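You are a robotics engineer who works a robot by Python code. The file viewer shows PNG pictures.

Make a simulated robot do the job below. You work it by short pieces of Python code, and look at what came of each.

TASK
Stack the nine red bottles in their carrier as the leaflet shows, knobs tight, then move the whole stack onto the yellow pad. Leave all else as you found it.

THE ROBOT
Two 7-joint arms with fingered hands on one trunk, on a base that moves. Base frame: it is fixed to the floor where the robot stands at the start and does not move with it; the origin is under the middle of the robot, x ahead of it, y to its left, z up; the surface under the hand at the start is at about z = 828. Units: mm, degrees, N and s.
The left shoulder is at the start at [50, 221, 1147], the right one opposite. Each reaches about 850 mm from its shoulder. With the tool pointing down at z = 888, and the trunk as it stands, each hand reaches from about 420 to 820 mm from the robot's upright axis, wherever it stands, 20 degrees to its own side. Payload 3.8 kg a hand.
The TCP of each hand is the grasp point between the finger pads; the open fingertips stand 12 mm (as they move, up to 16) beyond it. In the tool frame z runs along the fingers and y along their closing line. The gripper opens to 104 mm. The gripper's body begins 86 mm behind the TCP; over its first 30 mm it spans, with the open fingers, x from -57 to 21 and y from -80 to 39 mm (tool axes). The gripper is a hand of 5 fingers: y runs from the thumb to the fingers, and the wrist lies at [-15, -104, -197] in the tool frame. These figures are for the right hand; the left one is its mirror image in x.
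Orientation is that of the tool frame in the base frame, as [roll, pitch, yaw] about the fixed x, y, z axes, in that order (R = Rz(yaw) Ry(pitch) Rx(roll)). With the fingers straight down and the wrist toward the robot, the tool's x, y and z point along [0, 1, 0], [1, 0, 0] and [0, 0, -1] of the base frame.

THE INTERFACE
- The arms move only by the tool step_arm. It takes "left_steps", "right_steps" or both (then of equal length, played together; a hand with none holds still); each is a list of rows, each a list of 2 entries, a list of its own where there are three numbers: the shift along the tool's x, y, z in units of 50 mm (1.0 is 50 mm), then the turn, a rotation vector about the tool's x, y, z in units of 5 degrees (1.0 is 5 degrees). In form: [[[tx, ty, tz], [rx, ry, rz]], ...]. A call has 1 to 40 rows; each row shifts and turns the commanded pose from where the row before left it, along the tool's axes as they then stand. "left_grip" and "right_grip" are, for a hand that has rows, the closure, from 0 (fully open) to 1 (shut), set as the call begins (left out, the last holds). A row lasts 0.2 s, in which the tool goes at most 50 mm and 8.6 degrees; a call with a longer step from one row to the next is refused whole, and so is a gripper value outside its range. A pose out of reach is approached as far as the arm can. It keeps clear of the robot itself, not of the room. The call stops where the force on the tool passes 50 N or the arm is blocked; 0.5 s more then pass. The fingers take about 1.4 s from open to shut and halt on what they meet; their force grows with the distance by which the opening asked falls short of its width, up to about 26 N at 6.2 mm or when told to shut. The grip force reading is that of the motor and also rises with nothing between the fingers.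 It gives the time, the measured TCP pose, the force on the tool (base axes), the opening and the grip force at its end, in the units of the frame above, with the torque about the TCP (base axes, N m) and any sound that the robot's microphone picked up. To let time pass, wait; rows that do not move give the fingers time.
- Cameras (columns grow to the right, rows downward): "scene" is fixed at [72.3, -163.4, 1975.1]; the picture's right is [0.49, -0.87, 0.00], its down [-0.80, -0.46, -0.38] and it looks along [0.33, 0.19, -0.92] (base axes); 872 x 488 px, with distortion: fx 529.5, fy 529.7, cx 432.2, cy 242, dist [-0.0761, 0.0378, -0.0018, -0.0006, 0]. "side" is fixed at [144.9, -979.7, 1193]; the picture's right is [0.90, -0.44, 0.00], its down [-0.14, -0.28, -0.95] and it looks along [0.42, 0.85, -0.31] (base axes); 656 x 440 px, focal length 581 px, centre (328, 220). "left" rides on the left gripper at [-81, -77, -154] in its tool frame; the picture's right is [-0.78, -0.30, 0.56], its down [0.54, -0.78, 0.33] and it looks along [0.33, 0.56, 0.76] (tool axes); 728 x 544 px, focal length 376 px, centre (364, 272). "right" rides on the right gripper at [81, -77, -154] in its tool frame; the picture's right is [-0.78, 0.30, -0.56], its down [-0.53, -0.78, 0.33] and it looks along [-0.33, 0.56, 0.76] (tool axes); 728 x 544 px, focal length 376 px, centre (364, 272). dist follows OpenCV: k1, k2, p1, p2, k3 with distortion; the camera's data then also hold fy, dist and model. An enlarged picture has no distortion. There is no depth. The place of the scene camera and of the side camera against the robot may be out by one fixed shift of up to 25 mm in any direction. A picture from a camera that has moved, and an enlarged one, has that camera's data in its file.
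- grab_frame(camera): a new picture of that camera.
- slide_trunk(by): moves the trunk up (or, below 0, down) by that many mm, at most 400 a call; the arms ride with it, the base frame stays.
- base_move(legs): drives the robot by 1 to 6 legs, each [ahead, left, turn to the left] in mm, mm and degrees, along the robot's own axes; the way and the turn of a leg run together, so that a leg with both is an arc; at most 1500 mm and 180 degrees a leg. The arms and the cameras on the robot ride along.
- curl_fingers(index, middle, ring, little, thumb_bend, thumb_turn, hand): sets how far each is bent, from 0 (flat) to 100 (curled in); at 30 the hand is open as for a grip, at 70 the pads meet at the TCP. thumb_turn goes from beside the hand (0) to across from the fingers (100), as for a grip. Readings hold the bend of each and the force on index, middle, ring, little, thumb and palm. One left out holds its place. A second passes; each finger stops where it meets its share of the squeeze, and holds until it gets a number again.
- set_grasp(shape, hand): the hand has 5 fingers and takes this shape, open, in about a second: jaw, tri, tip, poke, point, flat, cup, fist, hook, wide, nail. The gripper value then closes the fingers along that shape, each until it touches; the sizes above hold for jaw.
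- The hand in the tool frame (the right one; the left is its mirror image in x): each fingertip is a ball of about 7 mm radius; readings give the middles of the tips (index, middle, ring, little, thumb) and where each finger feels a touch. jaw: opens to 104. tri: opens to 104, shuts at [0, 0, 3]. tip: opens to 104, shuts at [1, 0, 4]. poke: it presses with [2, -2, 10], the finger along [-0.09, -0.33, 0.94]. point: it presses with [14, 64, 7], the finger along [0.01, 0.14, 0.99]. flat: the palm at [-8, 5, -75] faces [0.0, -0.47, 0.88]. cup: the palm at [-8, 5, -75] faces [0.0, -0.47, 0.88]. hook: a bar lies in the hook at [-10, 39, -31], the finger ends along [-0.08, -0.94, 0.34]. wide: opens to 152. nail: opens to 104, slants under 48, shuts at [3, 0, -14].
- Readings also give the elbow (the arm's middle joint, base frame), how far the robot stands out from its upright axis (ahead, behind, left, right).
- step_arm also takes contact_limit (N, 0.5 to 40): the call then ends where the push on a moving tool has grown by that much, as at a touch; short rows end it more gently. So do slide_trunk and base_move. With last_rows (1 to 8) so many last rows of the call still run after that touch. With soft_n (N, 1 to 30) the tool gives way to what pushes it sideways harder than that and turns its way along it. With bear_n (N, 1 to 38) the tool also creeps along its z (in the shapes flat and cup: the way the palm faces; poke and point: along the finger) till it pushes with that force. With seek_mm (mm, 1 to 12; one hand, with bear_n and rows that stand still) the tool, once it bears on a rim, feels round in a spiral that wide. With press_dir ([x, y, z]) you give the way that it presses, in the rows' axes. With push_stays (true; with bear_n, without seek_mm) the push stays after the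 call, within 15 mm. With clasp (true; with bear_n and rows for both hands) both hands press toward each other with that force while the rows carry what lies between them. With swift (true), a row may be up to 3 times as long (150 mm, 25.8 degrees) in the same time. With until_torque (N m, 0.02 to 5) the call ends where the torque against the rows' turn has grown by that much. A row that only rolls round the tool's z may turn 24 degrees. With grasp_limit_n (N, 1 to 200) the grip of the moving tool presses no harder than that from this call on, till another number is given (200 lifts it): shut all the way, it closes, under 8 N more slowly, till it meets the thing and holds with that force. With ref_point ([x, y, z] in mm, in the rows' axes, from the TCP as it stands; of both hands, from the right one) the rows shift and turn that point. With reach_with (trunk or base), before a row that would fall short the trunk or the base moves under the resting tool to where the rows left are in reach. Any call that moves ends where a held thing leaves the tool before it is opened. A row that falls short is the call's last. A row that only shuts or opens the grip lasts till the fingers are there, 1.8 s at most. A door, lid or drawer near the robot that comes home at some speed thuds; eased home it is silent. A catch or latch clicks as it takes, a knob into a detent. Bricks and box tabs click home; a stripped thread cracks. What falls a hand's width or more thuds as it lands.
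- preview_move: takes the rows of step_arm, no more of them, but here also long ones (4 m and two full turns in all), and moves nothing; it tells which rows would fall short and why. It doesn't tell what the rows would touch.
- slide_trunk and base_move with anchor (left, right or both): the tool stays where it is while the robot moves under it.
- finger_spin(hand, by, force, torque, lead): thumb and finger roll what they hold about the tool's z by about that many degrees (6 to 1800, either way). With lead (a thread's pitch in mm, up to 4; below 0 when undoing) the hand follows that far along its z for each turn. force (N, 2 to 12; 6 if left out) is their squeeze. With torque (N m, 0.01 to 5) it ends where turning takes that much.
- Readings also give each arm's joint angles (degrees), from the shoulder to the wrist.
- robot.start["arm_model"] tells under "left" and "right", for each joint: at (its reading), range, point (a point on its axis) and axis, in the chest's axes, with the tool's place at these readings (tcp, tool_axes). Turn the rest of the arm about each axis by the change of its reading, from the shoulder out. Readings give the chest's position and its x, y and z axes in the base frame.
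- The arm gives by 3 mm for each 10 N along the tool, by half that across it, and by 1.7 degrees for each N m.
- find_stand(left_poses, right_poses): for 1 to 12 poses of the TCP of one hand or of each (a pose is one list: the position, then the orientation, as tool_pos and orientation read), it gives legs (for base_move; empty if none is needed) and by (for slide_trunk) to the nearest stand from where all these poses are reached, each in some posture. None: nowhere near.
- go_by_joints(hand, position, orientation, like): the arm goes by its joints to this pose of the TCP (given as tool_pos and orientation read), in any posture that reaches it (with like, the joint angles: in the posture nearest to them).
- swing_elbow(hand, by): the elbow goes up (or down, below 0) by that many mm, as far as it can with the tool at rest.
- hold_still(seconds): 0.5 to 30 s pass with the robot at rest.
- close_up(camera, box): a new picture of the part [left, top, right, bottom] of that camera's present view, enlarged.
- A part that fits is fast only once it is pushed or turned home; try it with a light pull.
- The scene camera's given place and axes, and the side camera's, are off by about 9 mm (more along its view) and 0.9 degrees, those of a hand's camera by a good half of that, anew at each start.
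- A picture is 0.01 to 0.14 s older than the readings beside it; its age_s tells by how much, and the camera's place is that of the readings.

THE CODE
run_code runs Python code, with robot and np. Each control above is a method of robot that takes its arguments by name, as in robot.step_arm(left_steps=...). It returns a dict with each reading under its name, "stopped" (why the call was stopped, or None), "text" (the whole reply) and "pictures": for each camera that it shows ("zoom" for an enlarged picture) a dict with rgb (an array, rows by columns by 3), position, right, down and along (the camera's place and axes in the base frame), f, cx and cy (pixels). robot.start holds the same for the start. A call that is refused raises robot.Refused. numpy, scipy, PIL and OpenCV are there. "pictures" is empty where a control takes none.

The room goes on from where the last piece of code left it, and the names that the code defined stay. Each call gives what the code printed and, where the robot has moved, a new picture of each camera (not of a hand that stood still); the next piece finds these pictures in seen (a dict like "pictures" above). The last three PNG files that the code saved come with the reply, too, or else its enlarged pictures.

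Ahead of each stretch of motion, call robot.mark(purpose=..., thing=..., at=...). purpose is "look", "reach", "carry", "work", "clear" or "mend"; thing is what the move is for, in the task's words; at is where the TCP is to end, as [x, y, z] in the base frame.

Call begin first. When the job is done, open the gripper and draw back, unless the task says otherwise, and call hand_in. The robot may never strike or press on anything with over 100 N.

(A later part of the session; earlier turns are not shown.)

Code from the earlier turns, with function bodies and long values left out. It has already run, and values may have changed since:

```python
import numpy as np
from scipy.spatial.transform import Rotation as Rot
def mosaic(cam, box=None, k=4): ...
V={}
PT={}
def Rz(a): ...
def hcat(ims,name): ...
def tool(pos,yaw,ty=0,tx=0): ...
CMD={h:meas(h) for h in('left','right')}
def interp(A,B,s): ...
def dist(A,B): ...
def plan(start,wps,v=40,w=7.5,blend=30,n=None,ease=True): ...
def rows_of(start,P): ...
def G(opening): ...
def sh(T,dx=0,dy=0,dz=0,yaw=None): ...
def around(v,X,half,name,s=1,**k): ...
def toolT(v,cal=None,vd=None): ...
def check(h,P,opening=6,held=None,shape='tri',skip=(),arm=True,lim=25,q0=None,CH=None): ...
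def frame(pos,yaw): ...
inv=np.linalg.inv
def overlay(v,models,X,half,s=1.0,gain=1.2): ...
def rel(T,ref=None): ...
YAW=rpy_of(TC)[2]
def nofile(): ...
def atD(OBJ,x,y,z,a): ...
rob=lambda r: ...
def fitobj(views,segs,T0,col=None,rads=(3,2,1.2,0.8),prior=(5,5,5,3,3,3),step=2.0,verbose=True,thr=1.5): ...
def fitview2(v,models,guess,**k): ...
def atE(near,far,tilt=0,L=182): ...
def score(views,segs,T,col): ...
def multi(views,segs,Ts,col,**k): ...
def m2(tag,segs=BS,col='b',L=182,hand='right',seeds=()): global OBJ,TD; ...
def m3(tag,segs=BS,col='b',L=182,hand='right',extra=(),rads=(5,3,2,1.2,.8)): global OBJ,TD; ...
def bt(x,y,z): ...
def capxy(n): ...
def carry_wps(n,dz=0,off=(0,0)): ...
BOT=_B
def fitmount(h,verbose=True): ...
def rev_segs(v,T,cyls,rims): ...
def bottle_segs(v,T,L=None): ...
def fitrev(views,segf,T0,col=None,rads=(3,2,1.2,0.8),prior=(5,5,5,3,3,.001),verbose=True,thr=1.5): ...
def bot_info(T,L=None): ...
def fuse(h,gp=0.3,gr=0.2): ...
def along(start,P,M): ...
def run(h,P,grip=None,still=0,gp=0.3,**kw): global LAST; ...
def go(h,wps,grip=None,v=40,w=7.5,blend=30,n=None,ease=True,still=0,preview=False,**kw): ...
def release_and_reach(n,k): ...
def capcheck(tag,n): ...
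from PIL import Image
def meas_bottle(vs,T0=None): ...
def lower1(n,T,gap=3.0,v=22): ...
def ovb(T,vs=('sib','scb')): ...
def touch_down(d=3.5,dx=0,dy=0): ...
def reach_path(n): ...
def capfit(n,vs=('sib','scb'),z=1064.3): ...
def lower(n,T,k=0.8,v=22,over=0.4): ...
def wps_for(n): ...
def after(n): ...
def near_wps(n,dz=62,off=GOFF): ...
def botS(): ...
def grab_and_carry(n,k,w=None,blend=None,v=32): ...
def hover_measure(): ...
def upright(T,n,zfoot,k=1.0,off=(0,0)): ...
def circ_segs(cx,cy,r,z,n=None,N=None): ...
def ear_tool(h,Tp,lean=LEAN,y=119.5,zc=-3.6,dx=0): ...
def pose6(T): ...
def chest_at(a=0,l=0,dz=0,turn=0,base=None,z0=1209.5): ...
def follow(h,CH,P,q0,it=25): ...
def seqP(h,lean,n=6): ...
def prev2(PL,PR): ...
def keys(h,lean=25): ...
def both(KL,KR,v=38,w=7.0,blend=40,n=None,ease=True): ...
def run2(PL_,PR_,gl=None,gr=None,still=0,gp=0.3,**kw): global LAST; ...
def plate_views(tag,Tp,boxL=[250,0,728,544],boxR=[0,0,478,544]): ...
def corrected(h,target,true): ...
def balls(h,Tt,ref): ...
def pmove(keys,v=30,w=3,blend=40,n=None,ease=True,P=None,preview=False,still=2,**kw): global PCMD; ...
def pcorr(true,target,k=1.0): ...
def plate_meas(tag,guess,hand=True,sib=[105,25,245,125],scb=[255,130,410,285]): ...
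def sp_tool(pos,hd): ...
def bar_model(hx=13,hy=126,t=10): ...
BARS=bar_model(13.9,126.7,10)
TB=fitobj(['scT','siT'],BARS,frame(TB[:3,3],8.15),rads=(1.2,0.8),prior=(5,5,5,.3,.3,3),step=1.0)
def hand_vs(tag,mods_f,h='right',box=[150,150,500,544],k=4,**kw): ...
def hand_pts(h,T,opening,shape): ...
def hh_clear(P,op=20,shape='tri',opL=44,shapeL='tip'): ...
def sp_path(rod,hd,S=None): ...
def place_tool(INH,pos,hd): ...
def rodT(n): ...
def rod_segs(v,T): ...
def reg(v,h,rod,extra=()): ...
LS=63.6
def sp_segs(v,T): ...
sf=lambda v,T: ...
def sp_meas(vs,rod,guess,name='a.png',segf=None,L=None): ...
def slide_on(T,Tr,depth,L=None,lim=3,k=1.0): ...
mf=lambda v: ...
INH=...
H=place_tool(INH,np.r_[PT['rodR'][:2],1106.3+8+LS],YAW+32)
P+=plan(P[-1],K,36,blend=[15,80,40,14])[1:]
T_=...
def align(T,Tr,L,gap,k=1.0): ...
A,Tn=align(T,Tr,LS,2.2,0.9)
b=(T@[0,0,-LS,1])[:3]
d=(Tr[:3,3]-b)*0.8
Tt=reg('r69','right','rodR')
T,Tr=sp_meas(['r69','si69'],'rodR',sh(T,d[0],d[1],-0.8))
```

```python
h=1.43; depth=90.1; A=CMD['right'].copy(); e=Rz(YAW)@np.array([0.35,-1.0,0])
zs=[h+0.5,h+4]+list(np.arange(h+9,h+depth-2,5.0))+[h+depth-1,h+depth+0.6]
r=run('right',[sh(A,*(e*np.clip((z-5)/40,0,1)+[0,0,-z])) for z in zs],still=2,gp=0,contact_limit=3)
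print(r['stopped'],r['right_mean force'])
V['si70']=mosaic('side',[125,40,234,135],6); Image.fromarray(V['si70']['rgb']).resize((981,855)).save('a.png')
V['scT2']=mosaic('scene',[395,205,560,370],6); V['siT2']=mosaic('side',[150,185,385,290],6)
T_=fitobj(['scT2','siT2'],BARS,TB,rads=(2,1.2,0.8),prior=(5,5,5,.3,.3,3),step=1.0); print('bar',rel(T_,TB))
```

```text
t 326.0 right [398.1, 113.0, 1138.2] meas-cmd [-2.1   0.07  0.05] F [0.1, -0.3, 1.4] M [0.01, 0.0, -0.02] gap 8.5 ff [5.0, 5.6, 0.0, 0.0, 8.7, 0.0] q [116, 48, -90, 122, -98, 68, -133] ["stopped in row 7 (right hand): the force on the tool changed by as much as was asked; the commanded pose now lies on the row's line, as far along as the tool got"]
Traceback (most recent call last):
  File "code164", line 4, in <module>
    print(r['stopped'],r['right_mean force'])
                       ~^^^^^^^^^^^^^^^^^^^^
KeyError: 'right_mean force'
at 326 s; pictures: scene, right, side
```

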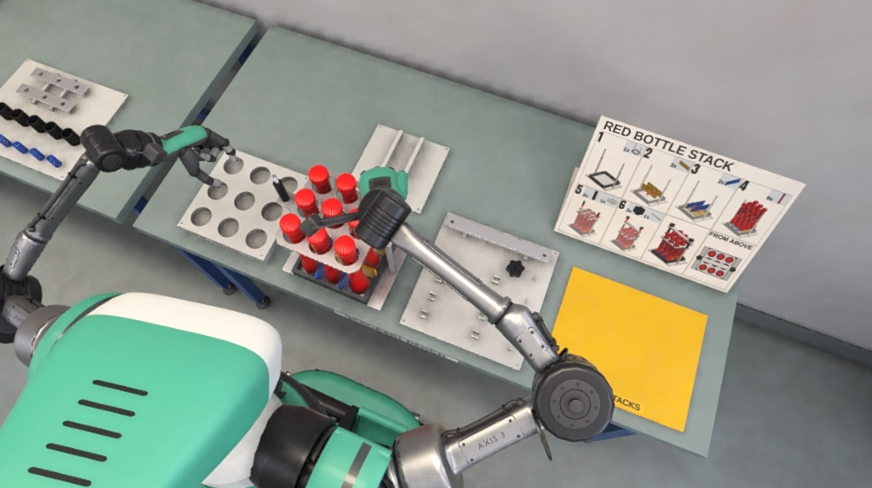

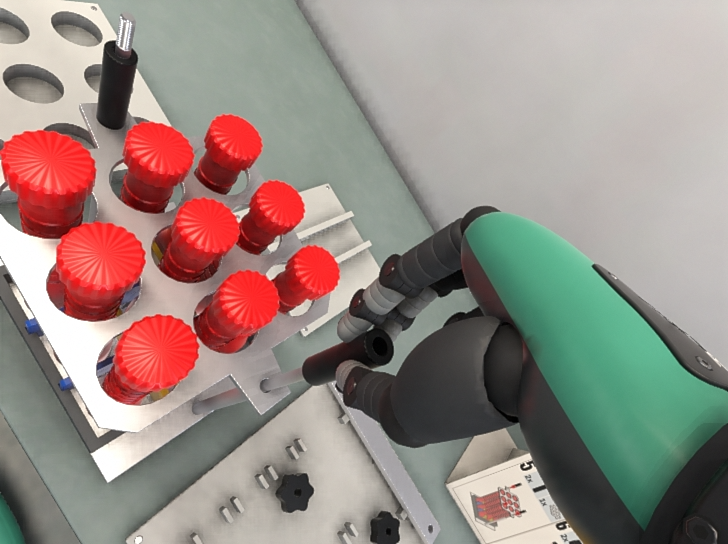

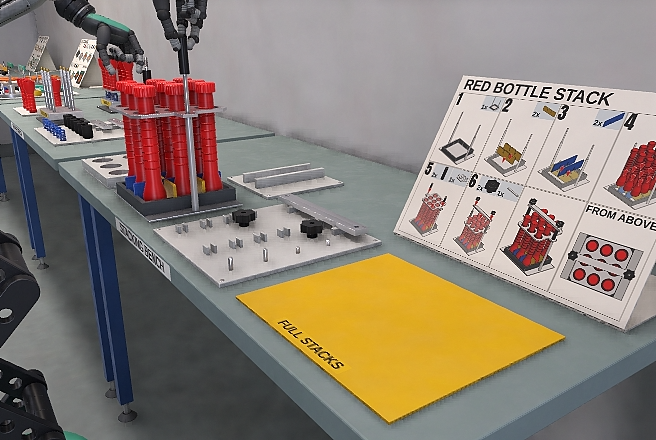

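```python
V['r70']=mosaic('right',[60,200,440,544],4); V['si70']=mosaic('side',[135,10,244,125],6)
def rod_segs(v,T,z0=-24,z1=-75): return rev_segs(v,T,[(4.0,z0,z1)],[])
Tt=reg('r70','right','rodR')
T,Tr=sp_meas(['r70','si70'],'rodR',sh(T,dz=-21.5))
around('si70',Tr[:3,3]+[0,0,-20],(70,70),'b.png',s=5,step=0)
```

```text
view r70 vd [ 0.92 -0.3  -0.53  0.1  -0.01 -0.03] n 745 med 0.14
  view r70 vd [ 0.91 -0.29 -0.51  0.1  -0.01 -0.03] n 743 med 0.13
  fit ['r70 n=117 med=0.17', 'si70 n=108 med=0.15'] d [ 0.02 -0.88  0.26  0.31  0.46 -0.  ]
rod d [-0.43  0.16  0.  ] top [-0.56  0.5  43.77] bottom [ -0.57  -0.74 -19.82]
at 326 s; pictures: a.png, b.png
```

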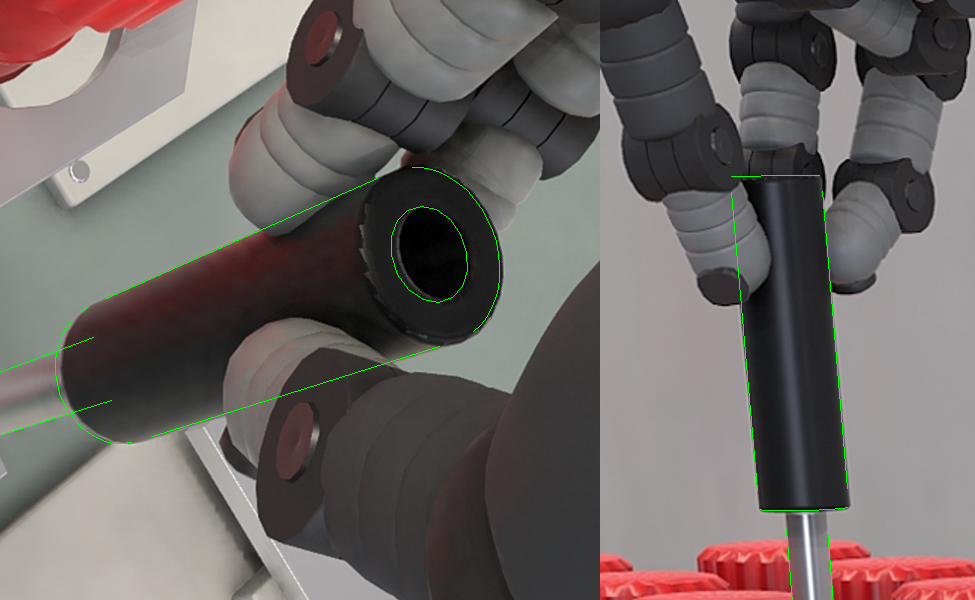

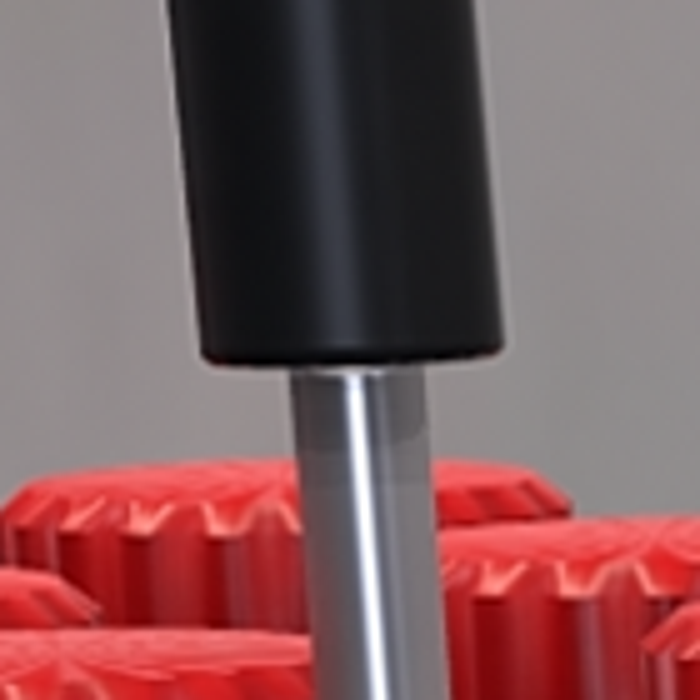

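```python
A=CMD['right'].copy(); e=Rz(YAW)@np.array([0.65,0.8,0]); e2=Rz(YAW)@np.array([0.0,-0.9,0]); depth=90.1-19.82
zs=[2,5]+list(np.arange(10,depth-2,5.0))+[depth-1,depth+0.6]
P=[sh(A,*(e+[0,0,0.7]))]+[sh(A,*(e+e2*np.clip((z-5)/30,0,1)+[0,0,-z])) for z in zs]
r=run('right',P,still=2,gp=0,contact_limit=3)
print(r['stopped'],r.get('right_mean force'))
V['si70']=mosaic('side',[125,40,234,135],6); Image.fromarray(V['si70']['rgb']).resize((981,855)).save('a.png')
```

```text
t 327.2 right [399.5, 113.3, 1139.6] meas-cmd [-1.   -0.28  0.96] F [-0.4, 0.5, 2.2] M [0.0, 0.0, 0.01] gap 8.4 ff [5.0, 5.9, 0.0, 0.0, 8.9, 0.0] q [116, 48, -90, 122, -98, 68, -133] ["stopped in row 4 (right hand): the force on the tool changed by as much as was asked; the commanded pose now lies on the row's line, as far along as the tool got"]
stopped in row 4 (right hand): the force on the tool changed by as much as was asked; the commanded pose now lies on the row's line, as far along as the tool got None
at 327 s; pictures: scene, side, a.png
```

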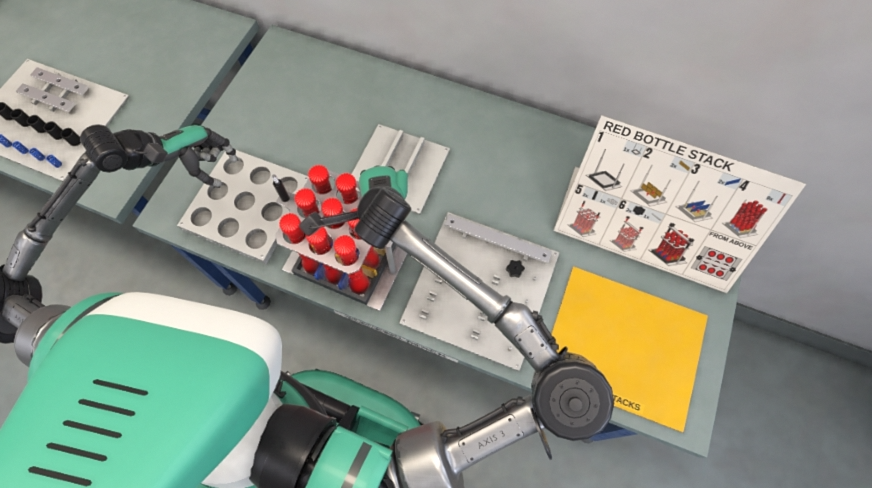

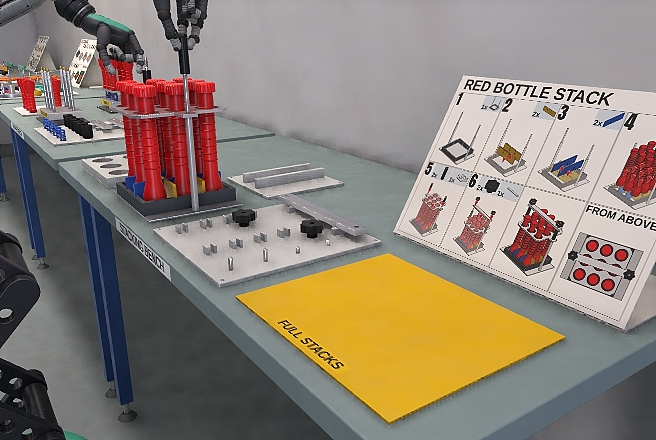

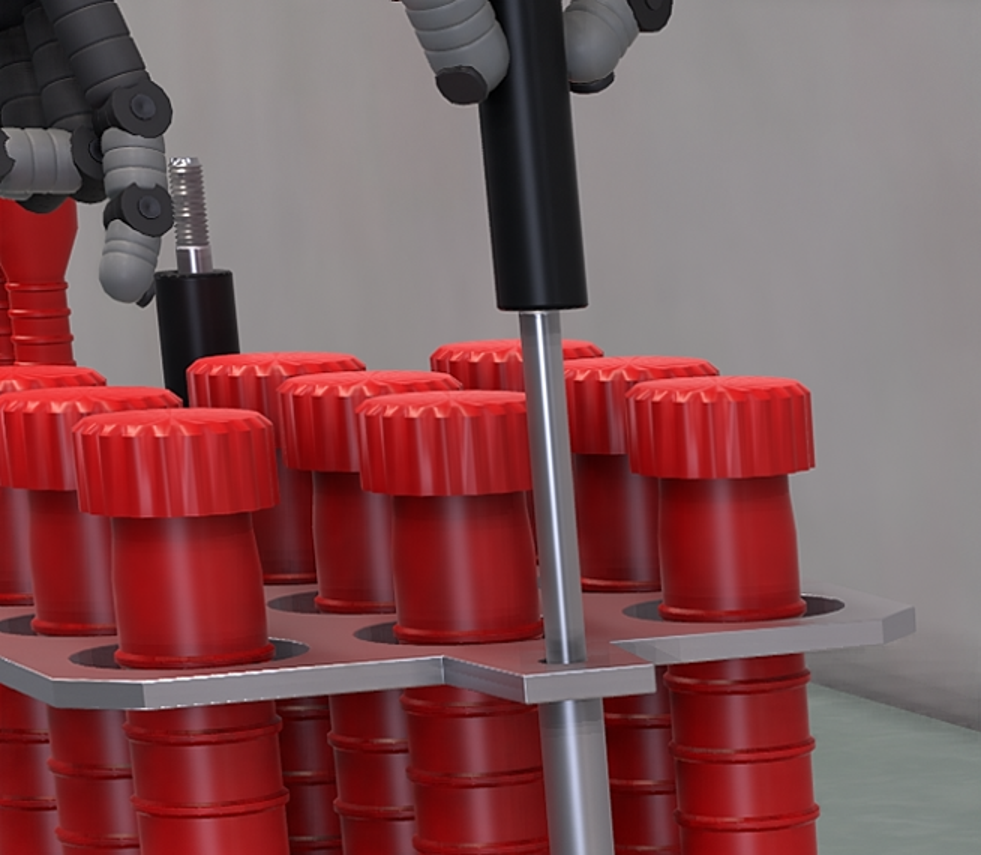

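```python
V['r71']=mosaic('right',[60,200,440,544],4); V['si71']=mosaic('side',[135,10,244,125],6)
Tt=reg('r71','right','rodR')
T,Tr=sp_meas(['r71','si71'],'rodR',T)
V['l71']=mosaic('left',[620,0,728,250],6)
V['r71z']=mosaic('right',[265,335,386,425],6); V['r71z']['vd']=V['r71']['vd']
hcat([around('si71',Tr[:3,3]+[0,0,-20],(70,70),None,s=5,step=0),overlay('r71z',[(rod_segs('r71z',Tr,-20,-75),Tr),(sf('r71z',T),T)],Tr[:3,3]+[0,0,-20],(150,150),s=2.33)],'b.png')
```

```text
view r71 vd [-0.22 -0.69  0.77  0.14  0.01 -0.03] n 754 med 0.15
  view r71 vd [-0.22 -0.7   0.78  0.14  0.01 -0.03] n 753 med 0.15
  fit ['r71 n=118 med=0.22', 'si71 n=107 med=0.13'] d [ 1.26  1.23 -0.04 -0.63  0.13 -0.  ]
rod d [-0.43  0.18 -0.  ] top [ 0.84  1.54 43.73] bottom [  0.59  -0.38 -19.84]
at 327 s; pictures: a.png, b.png
```

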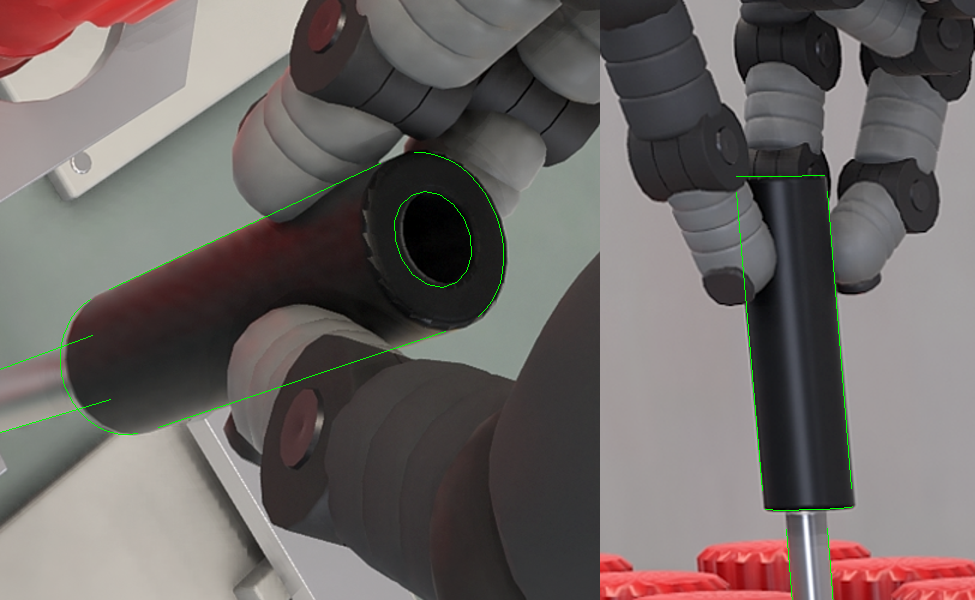

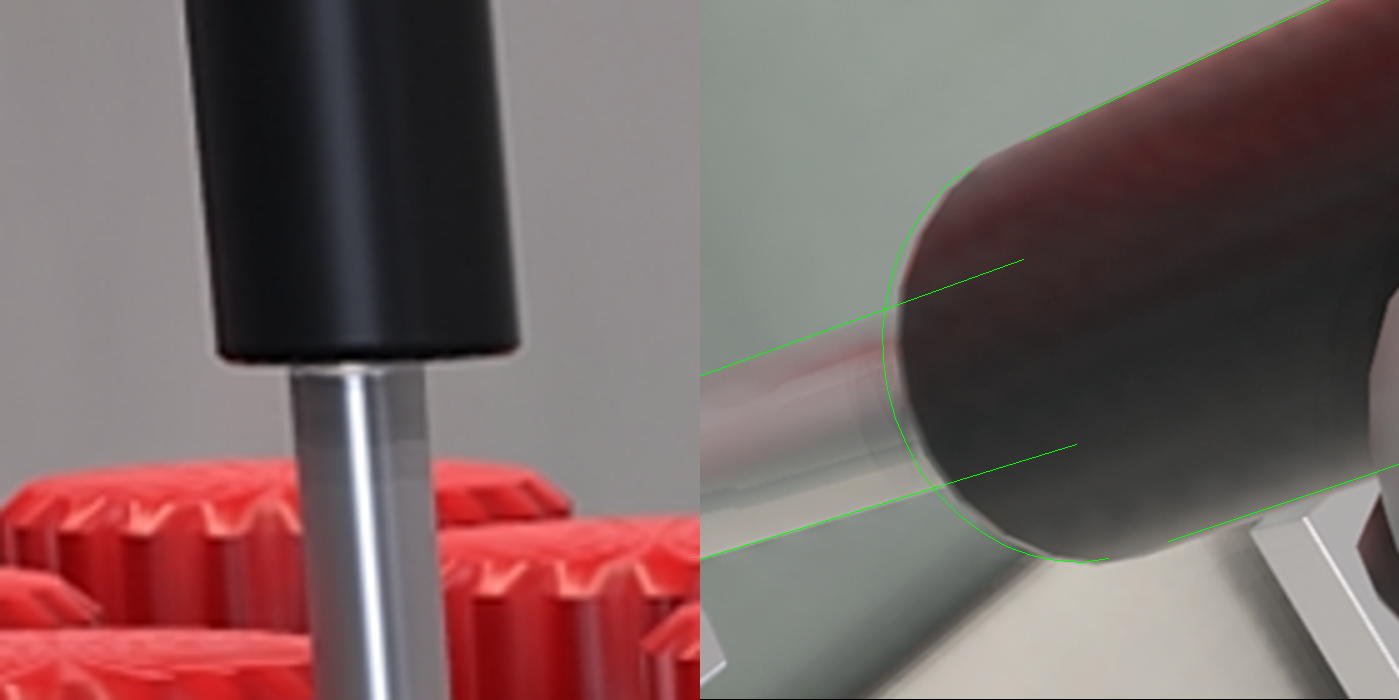

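```python
A=CMD['right'].copy(); e=Rz(YAW)@np.array([-0.6,0.45,0]); e2=Rz(YAW)@np.array([-0.2,-1.6,0]); depth=90.1-19.84
zs=[0.5,2,5]+list(np.arange(10,depth-2,5.0))+[depth-1,depth+0.6]
P=[sh(A,*(e+[0,0,0.5]))]+[sh(A,*(e+e2*np.clip((z-5)/30,0,1)+[0,0,-z])) for z in zs]
r=run('right',P,still=2,gp=0,contact_limit=3)
print(r['stopped'],r.get('right_mean force'))
V['si70']=mosaic('side',[125,40,234,135],6); Image.fromarray(V['si70']['rgb']).resize((981,855)).save('a.png')
```

```text
t 328.6 right [400.8, 113.3, 1139.0] meas-cmd [ 0.3  -0.28  0.36] F [0.5, -0.3, -0.3] M [-0.01, -0.02, 0.02] gap 8.4 ff [5.0, 5.9, 0.0, 0.0, 8.8, 0.0] q [116, 48, -90, 122, -98, 68, -133] ["stopped in row 5 (right hand): the force on the tool changed by as much as was asked; the commanded pose now lies on the row's line, as far along as the tool got"]
stopped in row 5 (right hand): the force on the tool changed by as much as was asked; the commanded pose now lies on the row's line, as far along as the tool got None
at 329 s; pictures: scene, side, a.png
```

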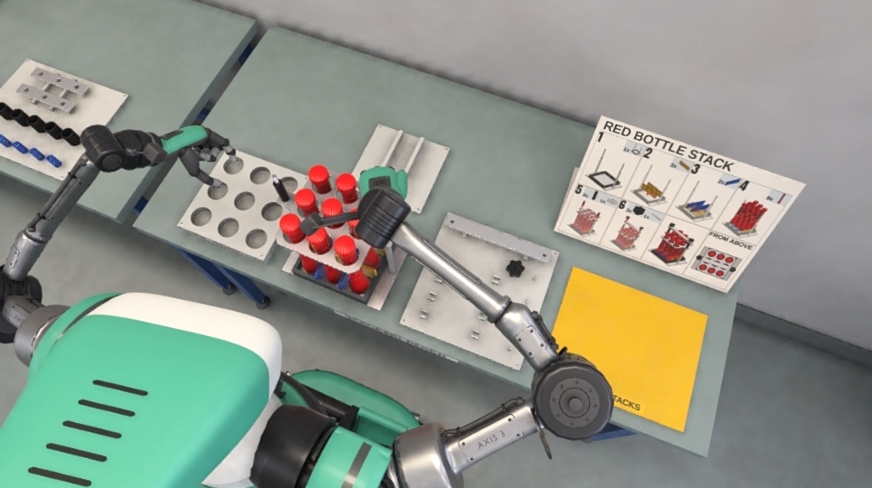

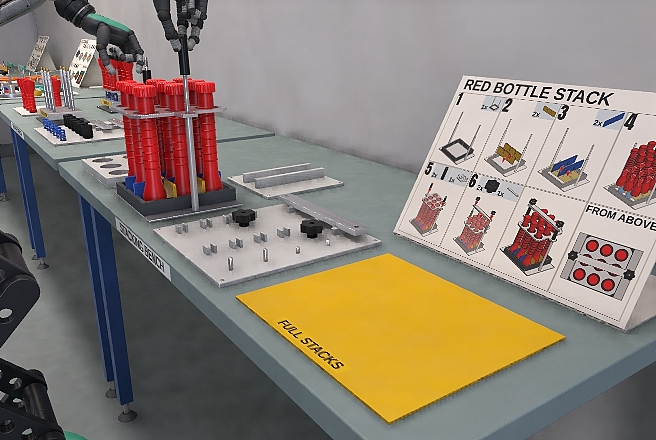

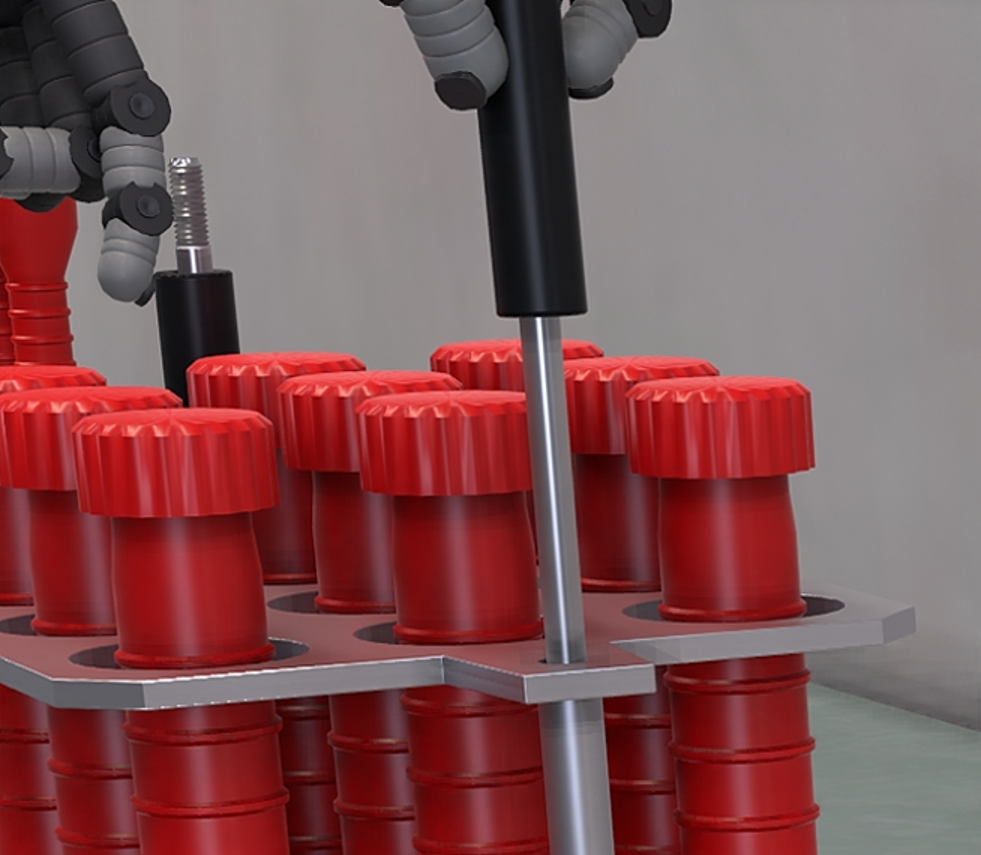

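```python
V['r72']=mosaic('right',[60,200,440,544],4); V['si72']=mosaic('side',[135,10,244,125],6)
Tt=reg('r72','right','rodR')
T,Tr=sp_meas(['r72','si72'],'rodR',sh(T,dz=-1.3),name='c.png')
b=(T@[0,0,-LS,1])[:3]; g=(T@[0,0,-14,1])[:3]; depth=b[2]-1016.2
A=CMD['right'].copy(); e2=(Tr[:3,3]-g)*[1,1,0]*0.8; print(depth,e2)
zs=[2,5]+list(np.arange(10,depth-2,5.0))+[depth-1,depth+0.5]
r=run('right',[sh(A,*(e2*np.clip((z-2)/30,0,1)+[0,0,-z])) for z in zs],still=2,gp=0,contact_limit=4)
print(r['stopped'],r.get('right_mean force'))
V['si70']=mosaic('side',[125,40,234,135],6); Image.fromarray(V['si70']['rgb']).resize((981,855)).save('a.png')
```

```text
view r72 vd [ 0.19 -1.52  1.19  0.12 -0.   -0.02] n 744 med 0.15
  view r72 vd [ 0.2  -1.49  1.18  0.11 -0.   -0.02] n 744 med 0.15
  fit ['r72 n=118 med=0.15', 'si72 n=104 med=0.13'] d [-0.32  0.16  0.04  0.03 -0.15  0.  ]
rod d [-0.42  0.18 -0.  ] top [ 0.54  1.73 42.47] bottom [  0.46  -0.16 -21.1 ]
68.94978873351488 [-0.28 -1.1  -0.  ]
 t 332.4 right [400.3, 113.1, 1069.2] meas-cmd [-0.06  0.64  0.01] F [-0.9, -0.3, -0.7] M [0.05, 0.02, 0.03] gap 8.9 ff [4.6, 4.8, 0.1, 0.0, 8.4, 0.0] q [109, 49, -95, 126, -110, 64, -128] []
None [0.52, -0.41, 0.25]
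at 332 s; pictures: scene, right, side, c.png, a.png
```

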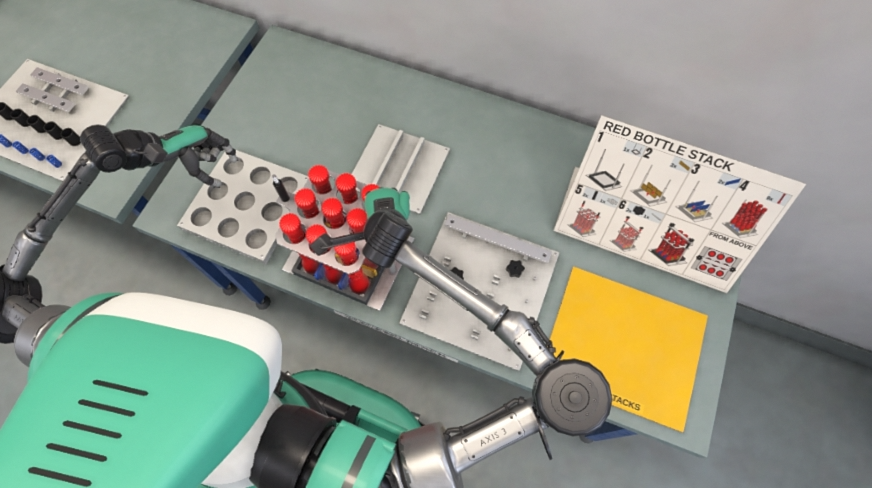

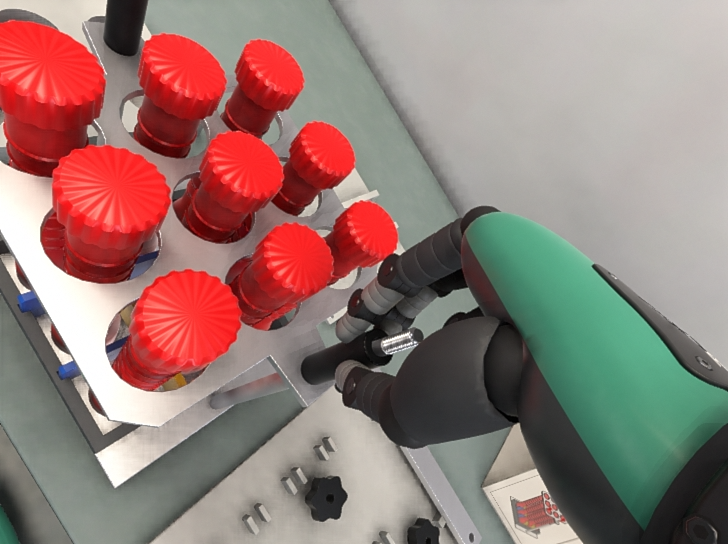

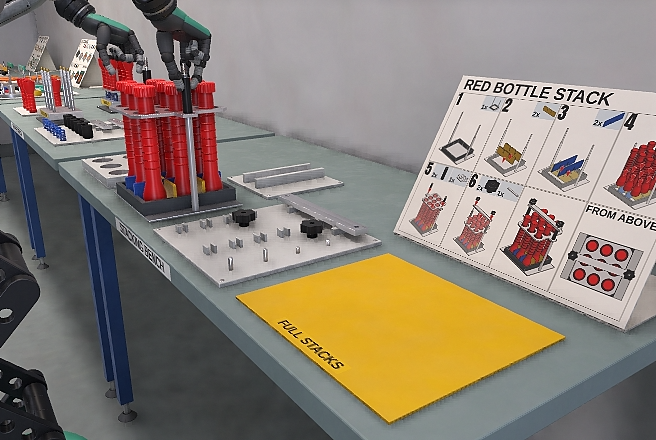

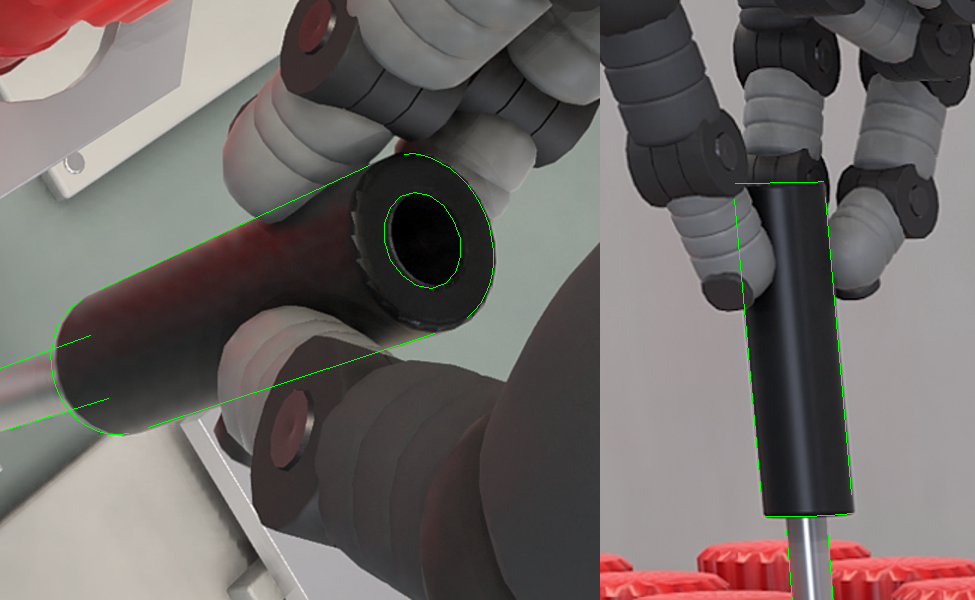

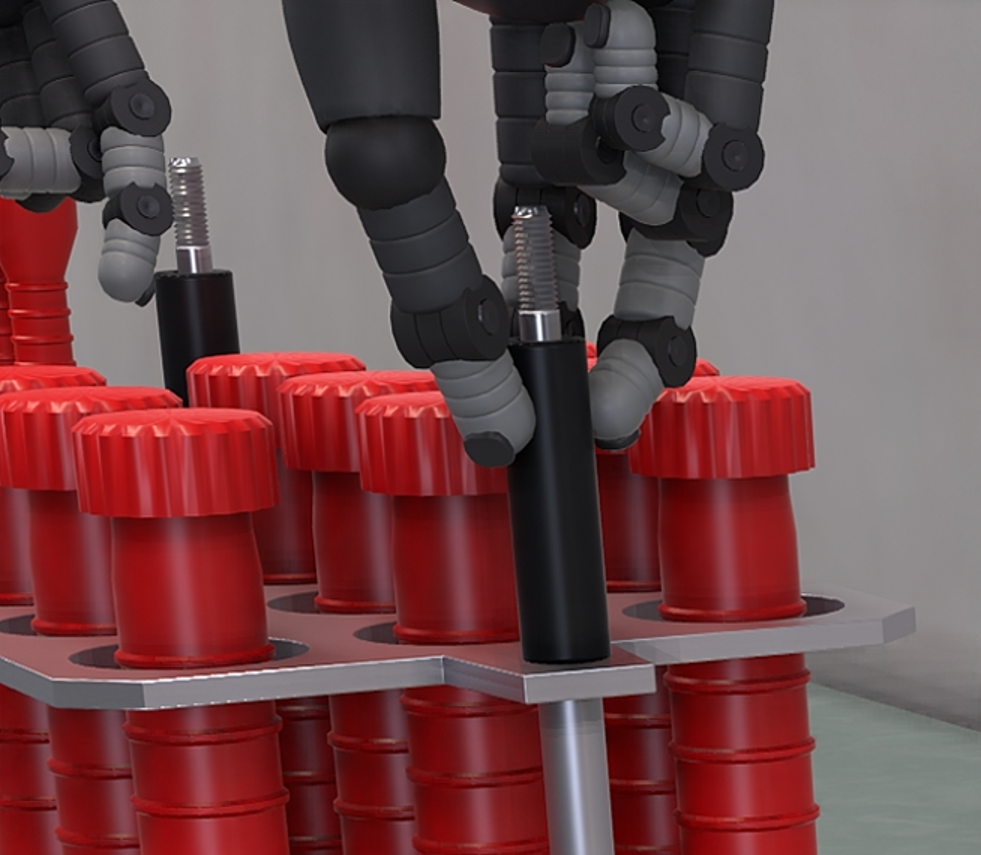

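```python
V['scT2']=mosaic('scene',[430,205,575,300],6); V['siT2']=mosaic('side',[265,185,385,260],6)
T_=fitobj(['scT2','siT2'],BARS,TB,rads=(2,1.2,0.8),prior=(5,5,5,.3,.3,3),step=1.0); print('bar',rel(T_,TB))
BY=rel(TB,np.eye(4))[5]; TB=frame(TB[:3,3],BY)
GB=TB@tool([1.0,0,-6+3.6],0,0,-1.5)
S=CMD['right'].copy()
K=[sh(S,dz=1135-S[2,3]),sh(interp(S,GB,0.45),dz=135),sh(GB,dz=90),sh(GB,dz=24)]
P=[sh(S,dz=10),sh(S,dz=36)]; P+=plan(P[-1],K,40,blend=[22,70,35],ease=False); P=P[:-1]+[sh(GB,dz=33),sh(GB,dz=24)]
print(max(dist(a,b)[0] for a,b in zip(P[:-1],P[1:])),robot.preview_move(right_steps=rows_of(S,P+[GB]))['text'].split('\n')[0])
for T_ in P: print(np.round(rel(T_)[:3]),end=' ')
BOT['spL']=(PT['rodL'][:2],1016,1080,9); BOT['spR']=(PT['rodR'][:2],1016,1080,9)
check('right',[S]+P+[GB],42,lim=25)
```

```text
fit ['scT2 n=842 med=0.11', 'siT2 n=866 med=0.04'] d [-0.01  0.17 -0.03 -0.01  0.21  0.01]
bar [ 0.01  0.17 -0.03  0.02  0.21  0.01]
37.79386464772314 every row is in reach
[  -0. -112.  226.] [  -0. -112.  252.] [  10. -124.  277.] [  34. -152.  268.] [  56. -179.  255.] [  77. -204.  235.] [  95. -226.  210.] [ 111. -245.  181.] [ 126. -263.  152.] [ 142. -282.  123.] [ 156. -299.   93.] [ 162. -306.   57.] [ 162. -307.   28.] [ 162. -307.   19.]   check right rows 16 joint margin 18 q_end [  83.   50. -101.   88. -132.   44. -121.] [((10.2, 0.0), ('thumb', 'spR')), ((11.0, 0.0), ('curled', 'rodRup')), ((11.2, 0.0), ('fingers', 'cMR')), ((12.2, 1.0), ('fingers', 'spR')), ((14.9, 2.3), ('thumb', 'rodRup')), ((16.2, 0.0), ('curled', 'spR')), ((17.2, 2.0), ('fingers', 'rodRup')), ((19.7, 0.0), ('fingers', 'cFR'))]
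at 332 s; pictures: scene, side, 2041_zoom.png, 2042_zoom.png, 2043_zoom.png
```

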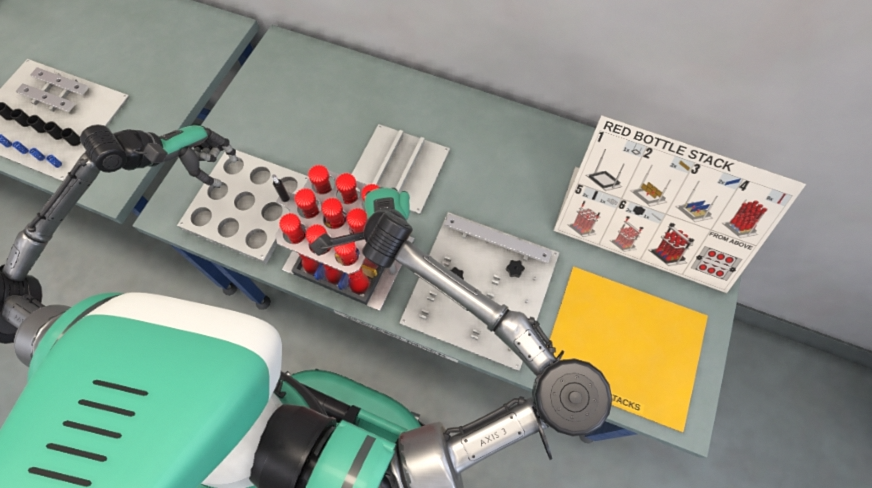

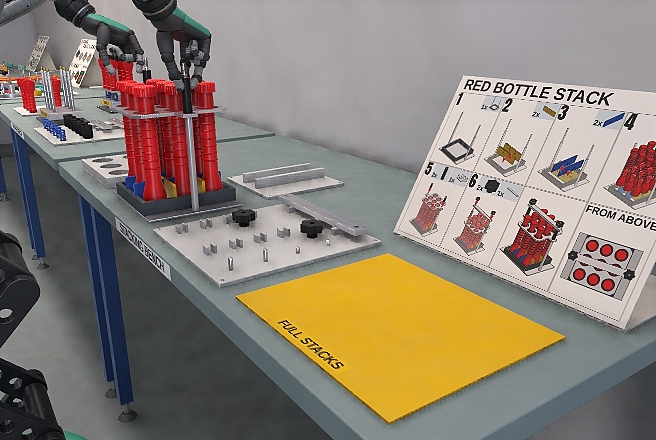

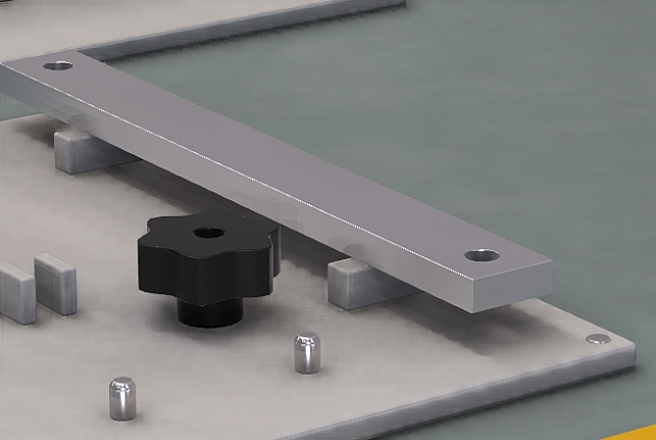

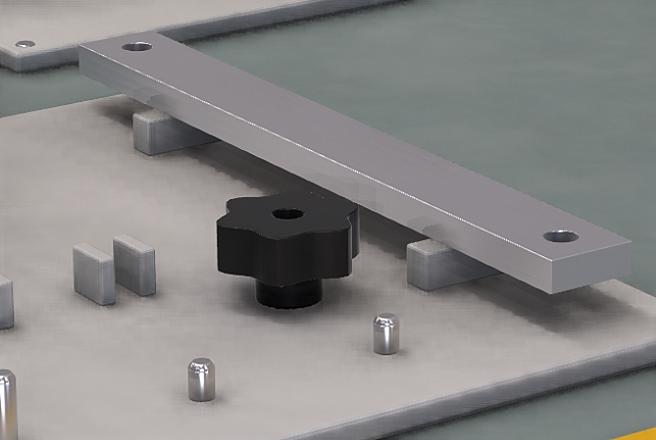

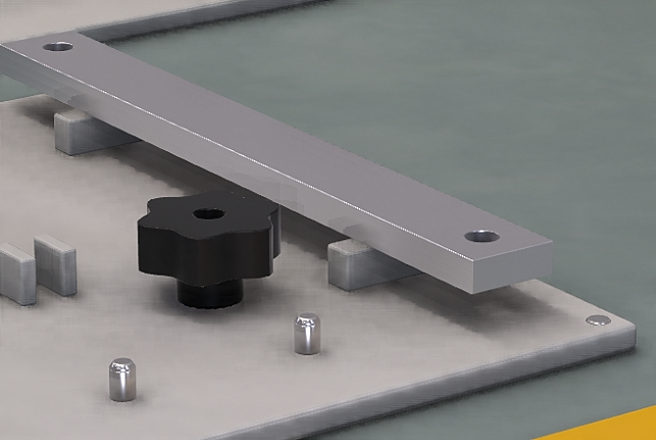

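```python
robot.mark(purpose="clear",thing="second spacer",at=list(K[0][:3,3]))
go('right',[],grip=G(28),still=1)
robot.mark(purpose="reach",thing="bar",at=list(GB[:3,3]))
r=run('right',P,grip=G(43),still=2)
Tt=hand_vs('73',lambda v:[(BARS,TB)],box=[20,100,560,480],k=3,rads=(4,3,2,1.2,0.8))
print('true',rel(Tt,TB),'cmd',rel(CMD['right'],TB))
overlay('r73',[(BARS,TB)],(TB@[0,40,0,1])[:3],(600,450),s=0.9).save('a.png')
```

```text
t 334.1 right [400.3, 113.3, 1069.4] meas-cmd [-0.06  0.84  0.21] F [-0.6, -0.3, -0.6] M [-0.01, -0.01, -0.01] gap 27.8 ff [0.0, 0.0, 0.1, 0.0, 0.0, 0.0] q [109, 49, -94, 126, -110, 64, -128] []
 t 337.5 right [586.4, -59.9, 872.9] meas-cmd [-0.1   0.46  0.41] F [0.4, 0.3, -0.4] M [-0.02, 0.01, 0.0] gap 40.7 ff [0.1, 0.0, 0.0, 0.1, 0.0, 0.0] q [90, 51, -105, 91, -128, 44, -121] []
  view r73 vd [-1.5  -0.17  1.09  0.01  0.02 -0.05] n 298 med 0.07
  view r73 vd [-1.56 -0.02  1.19  0.01  0.02 -0.05] n 298 med 0.06
true [ -1.83   0.61  22.75 178.58  -0.    89.96] cmd [  0.99   0.14  21.72 178.5   -0.02  89.99]
at 338 s; pictures: scene, right, side, a.png
```

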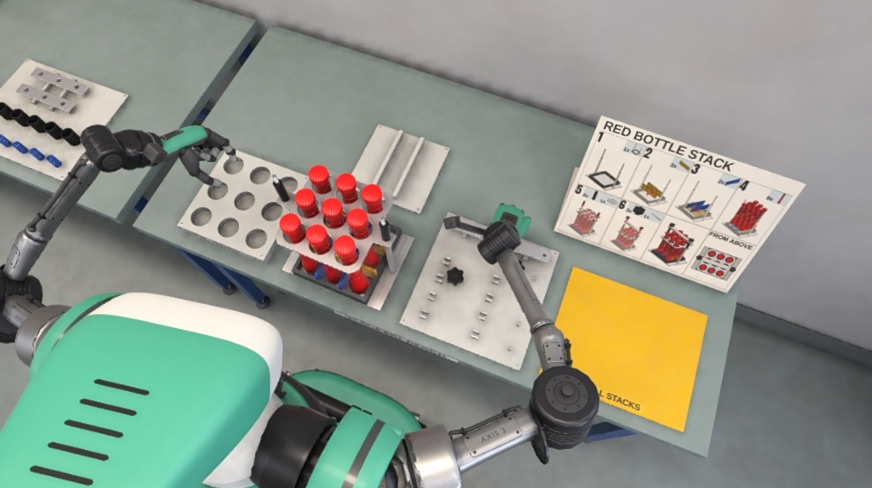

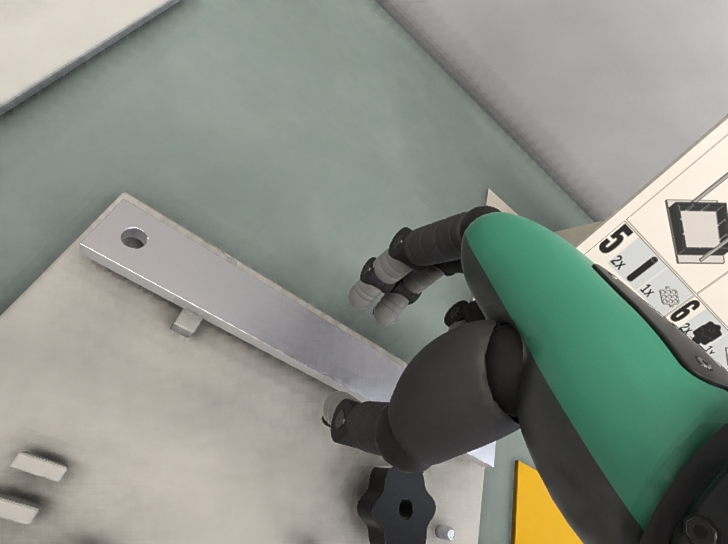

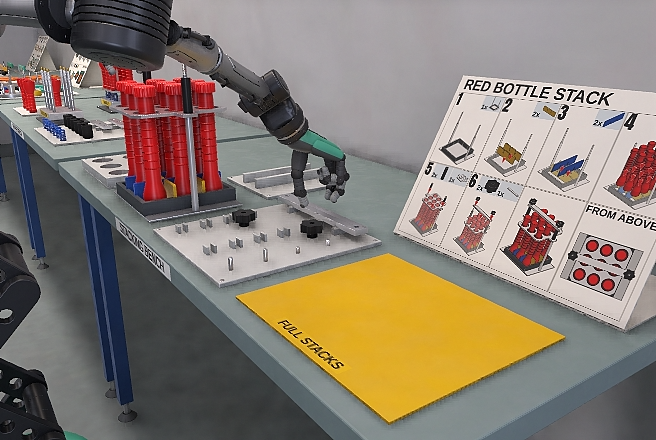

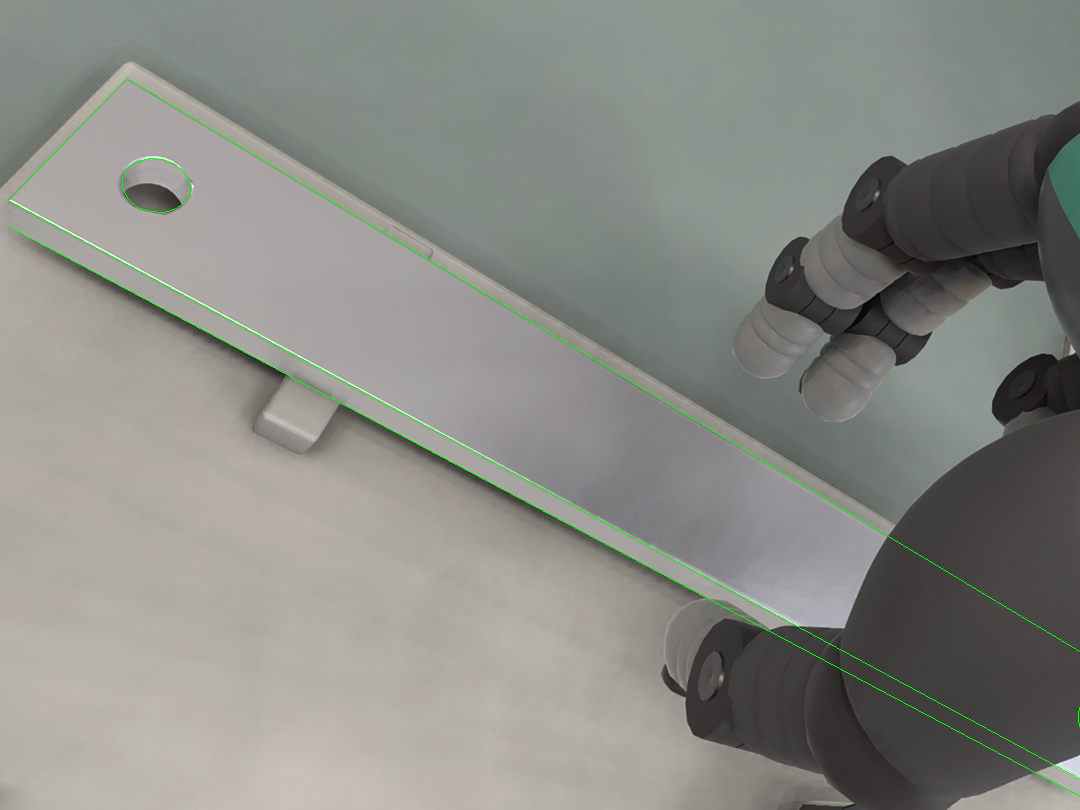

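```python
A=corrected('right',GB,Tt)
r=run('right',[sh(A,dz=z) for z in(19,10,3,0)],still=1,gp=0)
Tt=hand_vs('74',lambda v:[(BARS,TB)],box=[20,100,560,480],k=3); e=rel(Tt,TB); print('true',e)
print((np.c_[np.array(LAST['right_fingertips'])[[0,1,4]],[1,1,1]]@(inv(TB)@Tt).T)[:,:3])
if abs(e[0]-1)<1.5 and abs(e[1])<2 and abs(e[2]+2.4)<1.5:
    go('right',[],grip=1,still=6,grasp_limit_n=11)
    V['scT2']=mosaic('scene',[430,205,575,300],6); V['siT2']=mosaic('side',[265,170,385,260],6)
    V['r75']=mosaic('right',[20,100,560,480],3); V['r75']['vd']=V['r74']['vd'].copy(); V['r75']['vd'][:3]+=np.array(V['r74']['position'])-V['r75']['position']
    T=fitobj(['scT2','siT2','r75'],BARS,TB,rads=(3,2,1.2,0.8),prior=(5,5,5,2,3,3),step=1.0); print('bar moved',rel(T,TB))
    INB=inv(toolT('r75'))@T; print(rel(toolT('r75'),T),LAST['right_fingertips'])
    around('siT2',T[:3,3],(330,200),'a.png',s=1.8,step=0)
```

```text
t 338.6 right [589.5, -61.1, 847.0] meas-cmd [ 0.14 -0.67 -0.46] F [0.0, 0.0, -0.2] M [0.0, 0.01, -0.01] gap 40.7 ff [0.0, 0.0, 0.1, 0.0, 0.0, 0.0] q [87, 50, -106, 87, -130, 42, -120] []
  view r74 vd [-1.28 -0.92 -0.35 -0.    0.02  0.06] n 331 med 0.09
  view r74 vd [-1.28 -0.92 -0.35 -0.    0.02  0.06] n 330 med 0.08
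true [  1.9   -1.43  -3.1  178.6   -0.07  89.92]
[[ 29.6    7.73  -6.31]
 [ 31.06  -9.77  -5.69]
 [-27.1   -1.68  -7.51]]
 t 340.6 right [589.3, -61.0, 847.1] meas-cmd [-0.06 -0.57 -0.36] F [-0.2, 0.6, 0.3] M [0.01, -0.03, 0.02] gap 21.0 ff [6.7, 3.9, 0.0, 0.0, 10.7, 0.1] q [87, 50, -106, 87, -130, 42, -120] []
  fit ['scT2 n=658 med=0.22', 'siT2 n=797 med=0.09', 'r75 n=625 med=0.15'] d [-1.5  -0.22 -0.16 -0.06  0.7   0.21]
bar moved [-1.51 -0.   -0.16  0.05  0.7   0.21]
[  3.48  -1.39  -2.9  177.87  -0.05  89.69] [[9.3, 14.9, 3.8], [-9.0, 16.3, 4.7], [-24.6, -7.2, -62.4], [-35.5, -7.5, -68.0], [0.4, -23.2, 2.6]]
at 341 s; pictures: scene, right, side, a.png
```

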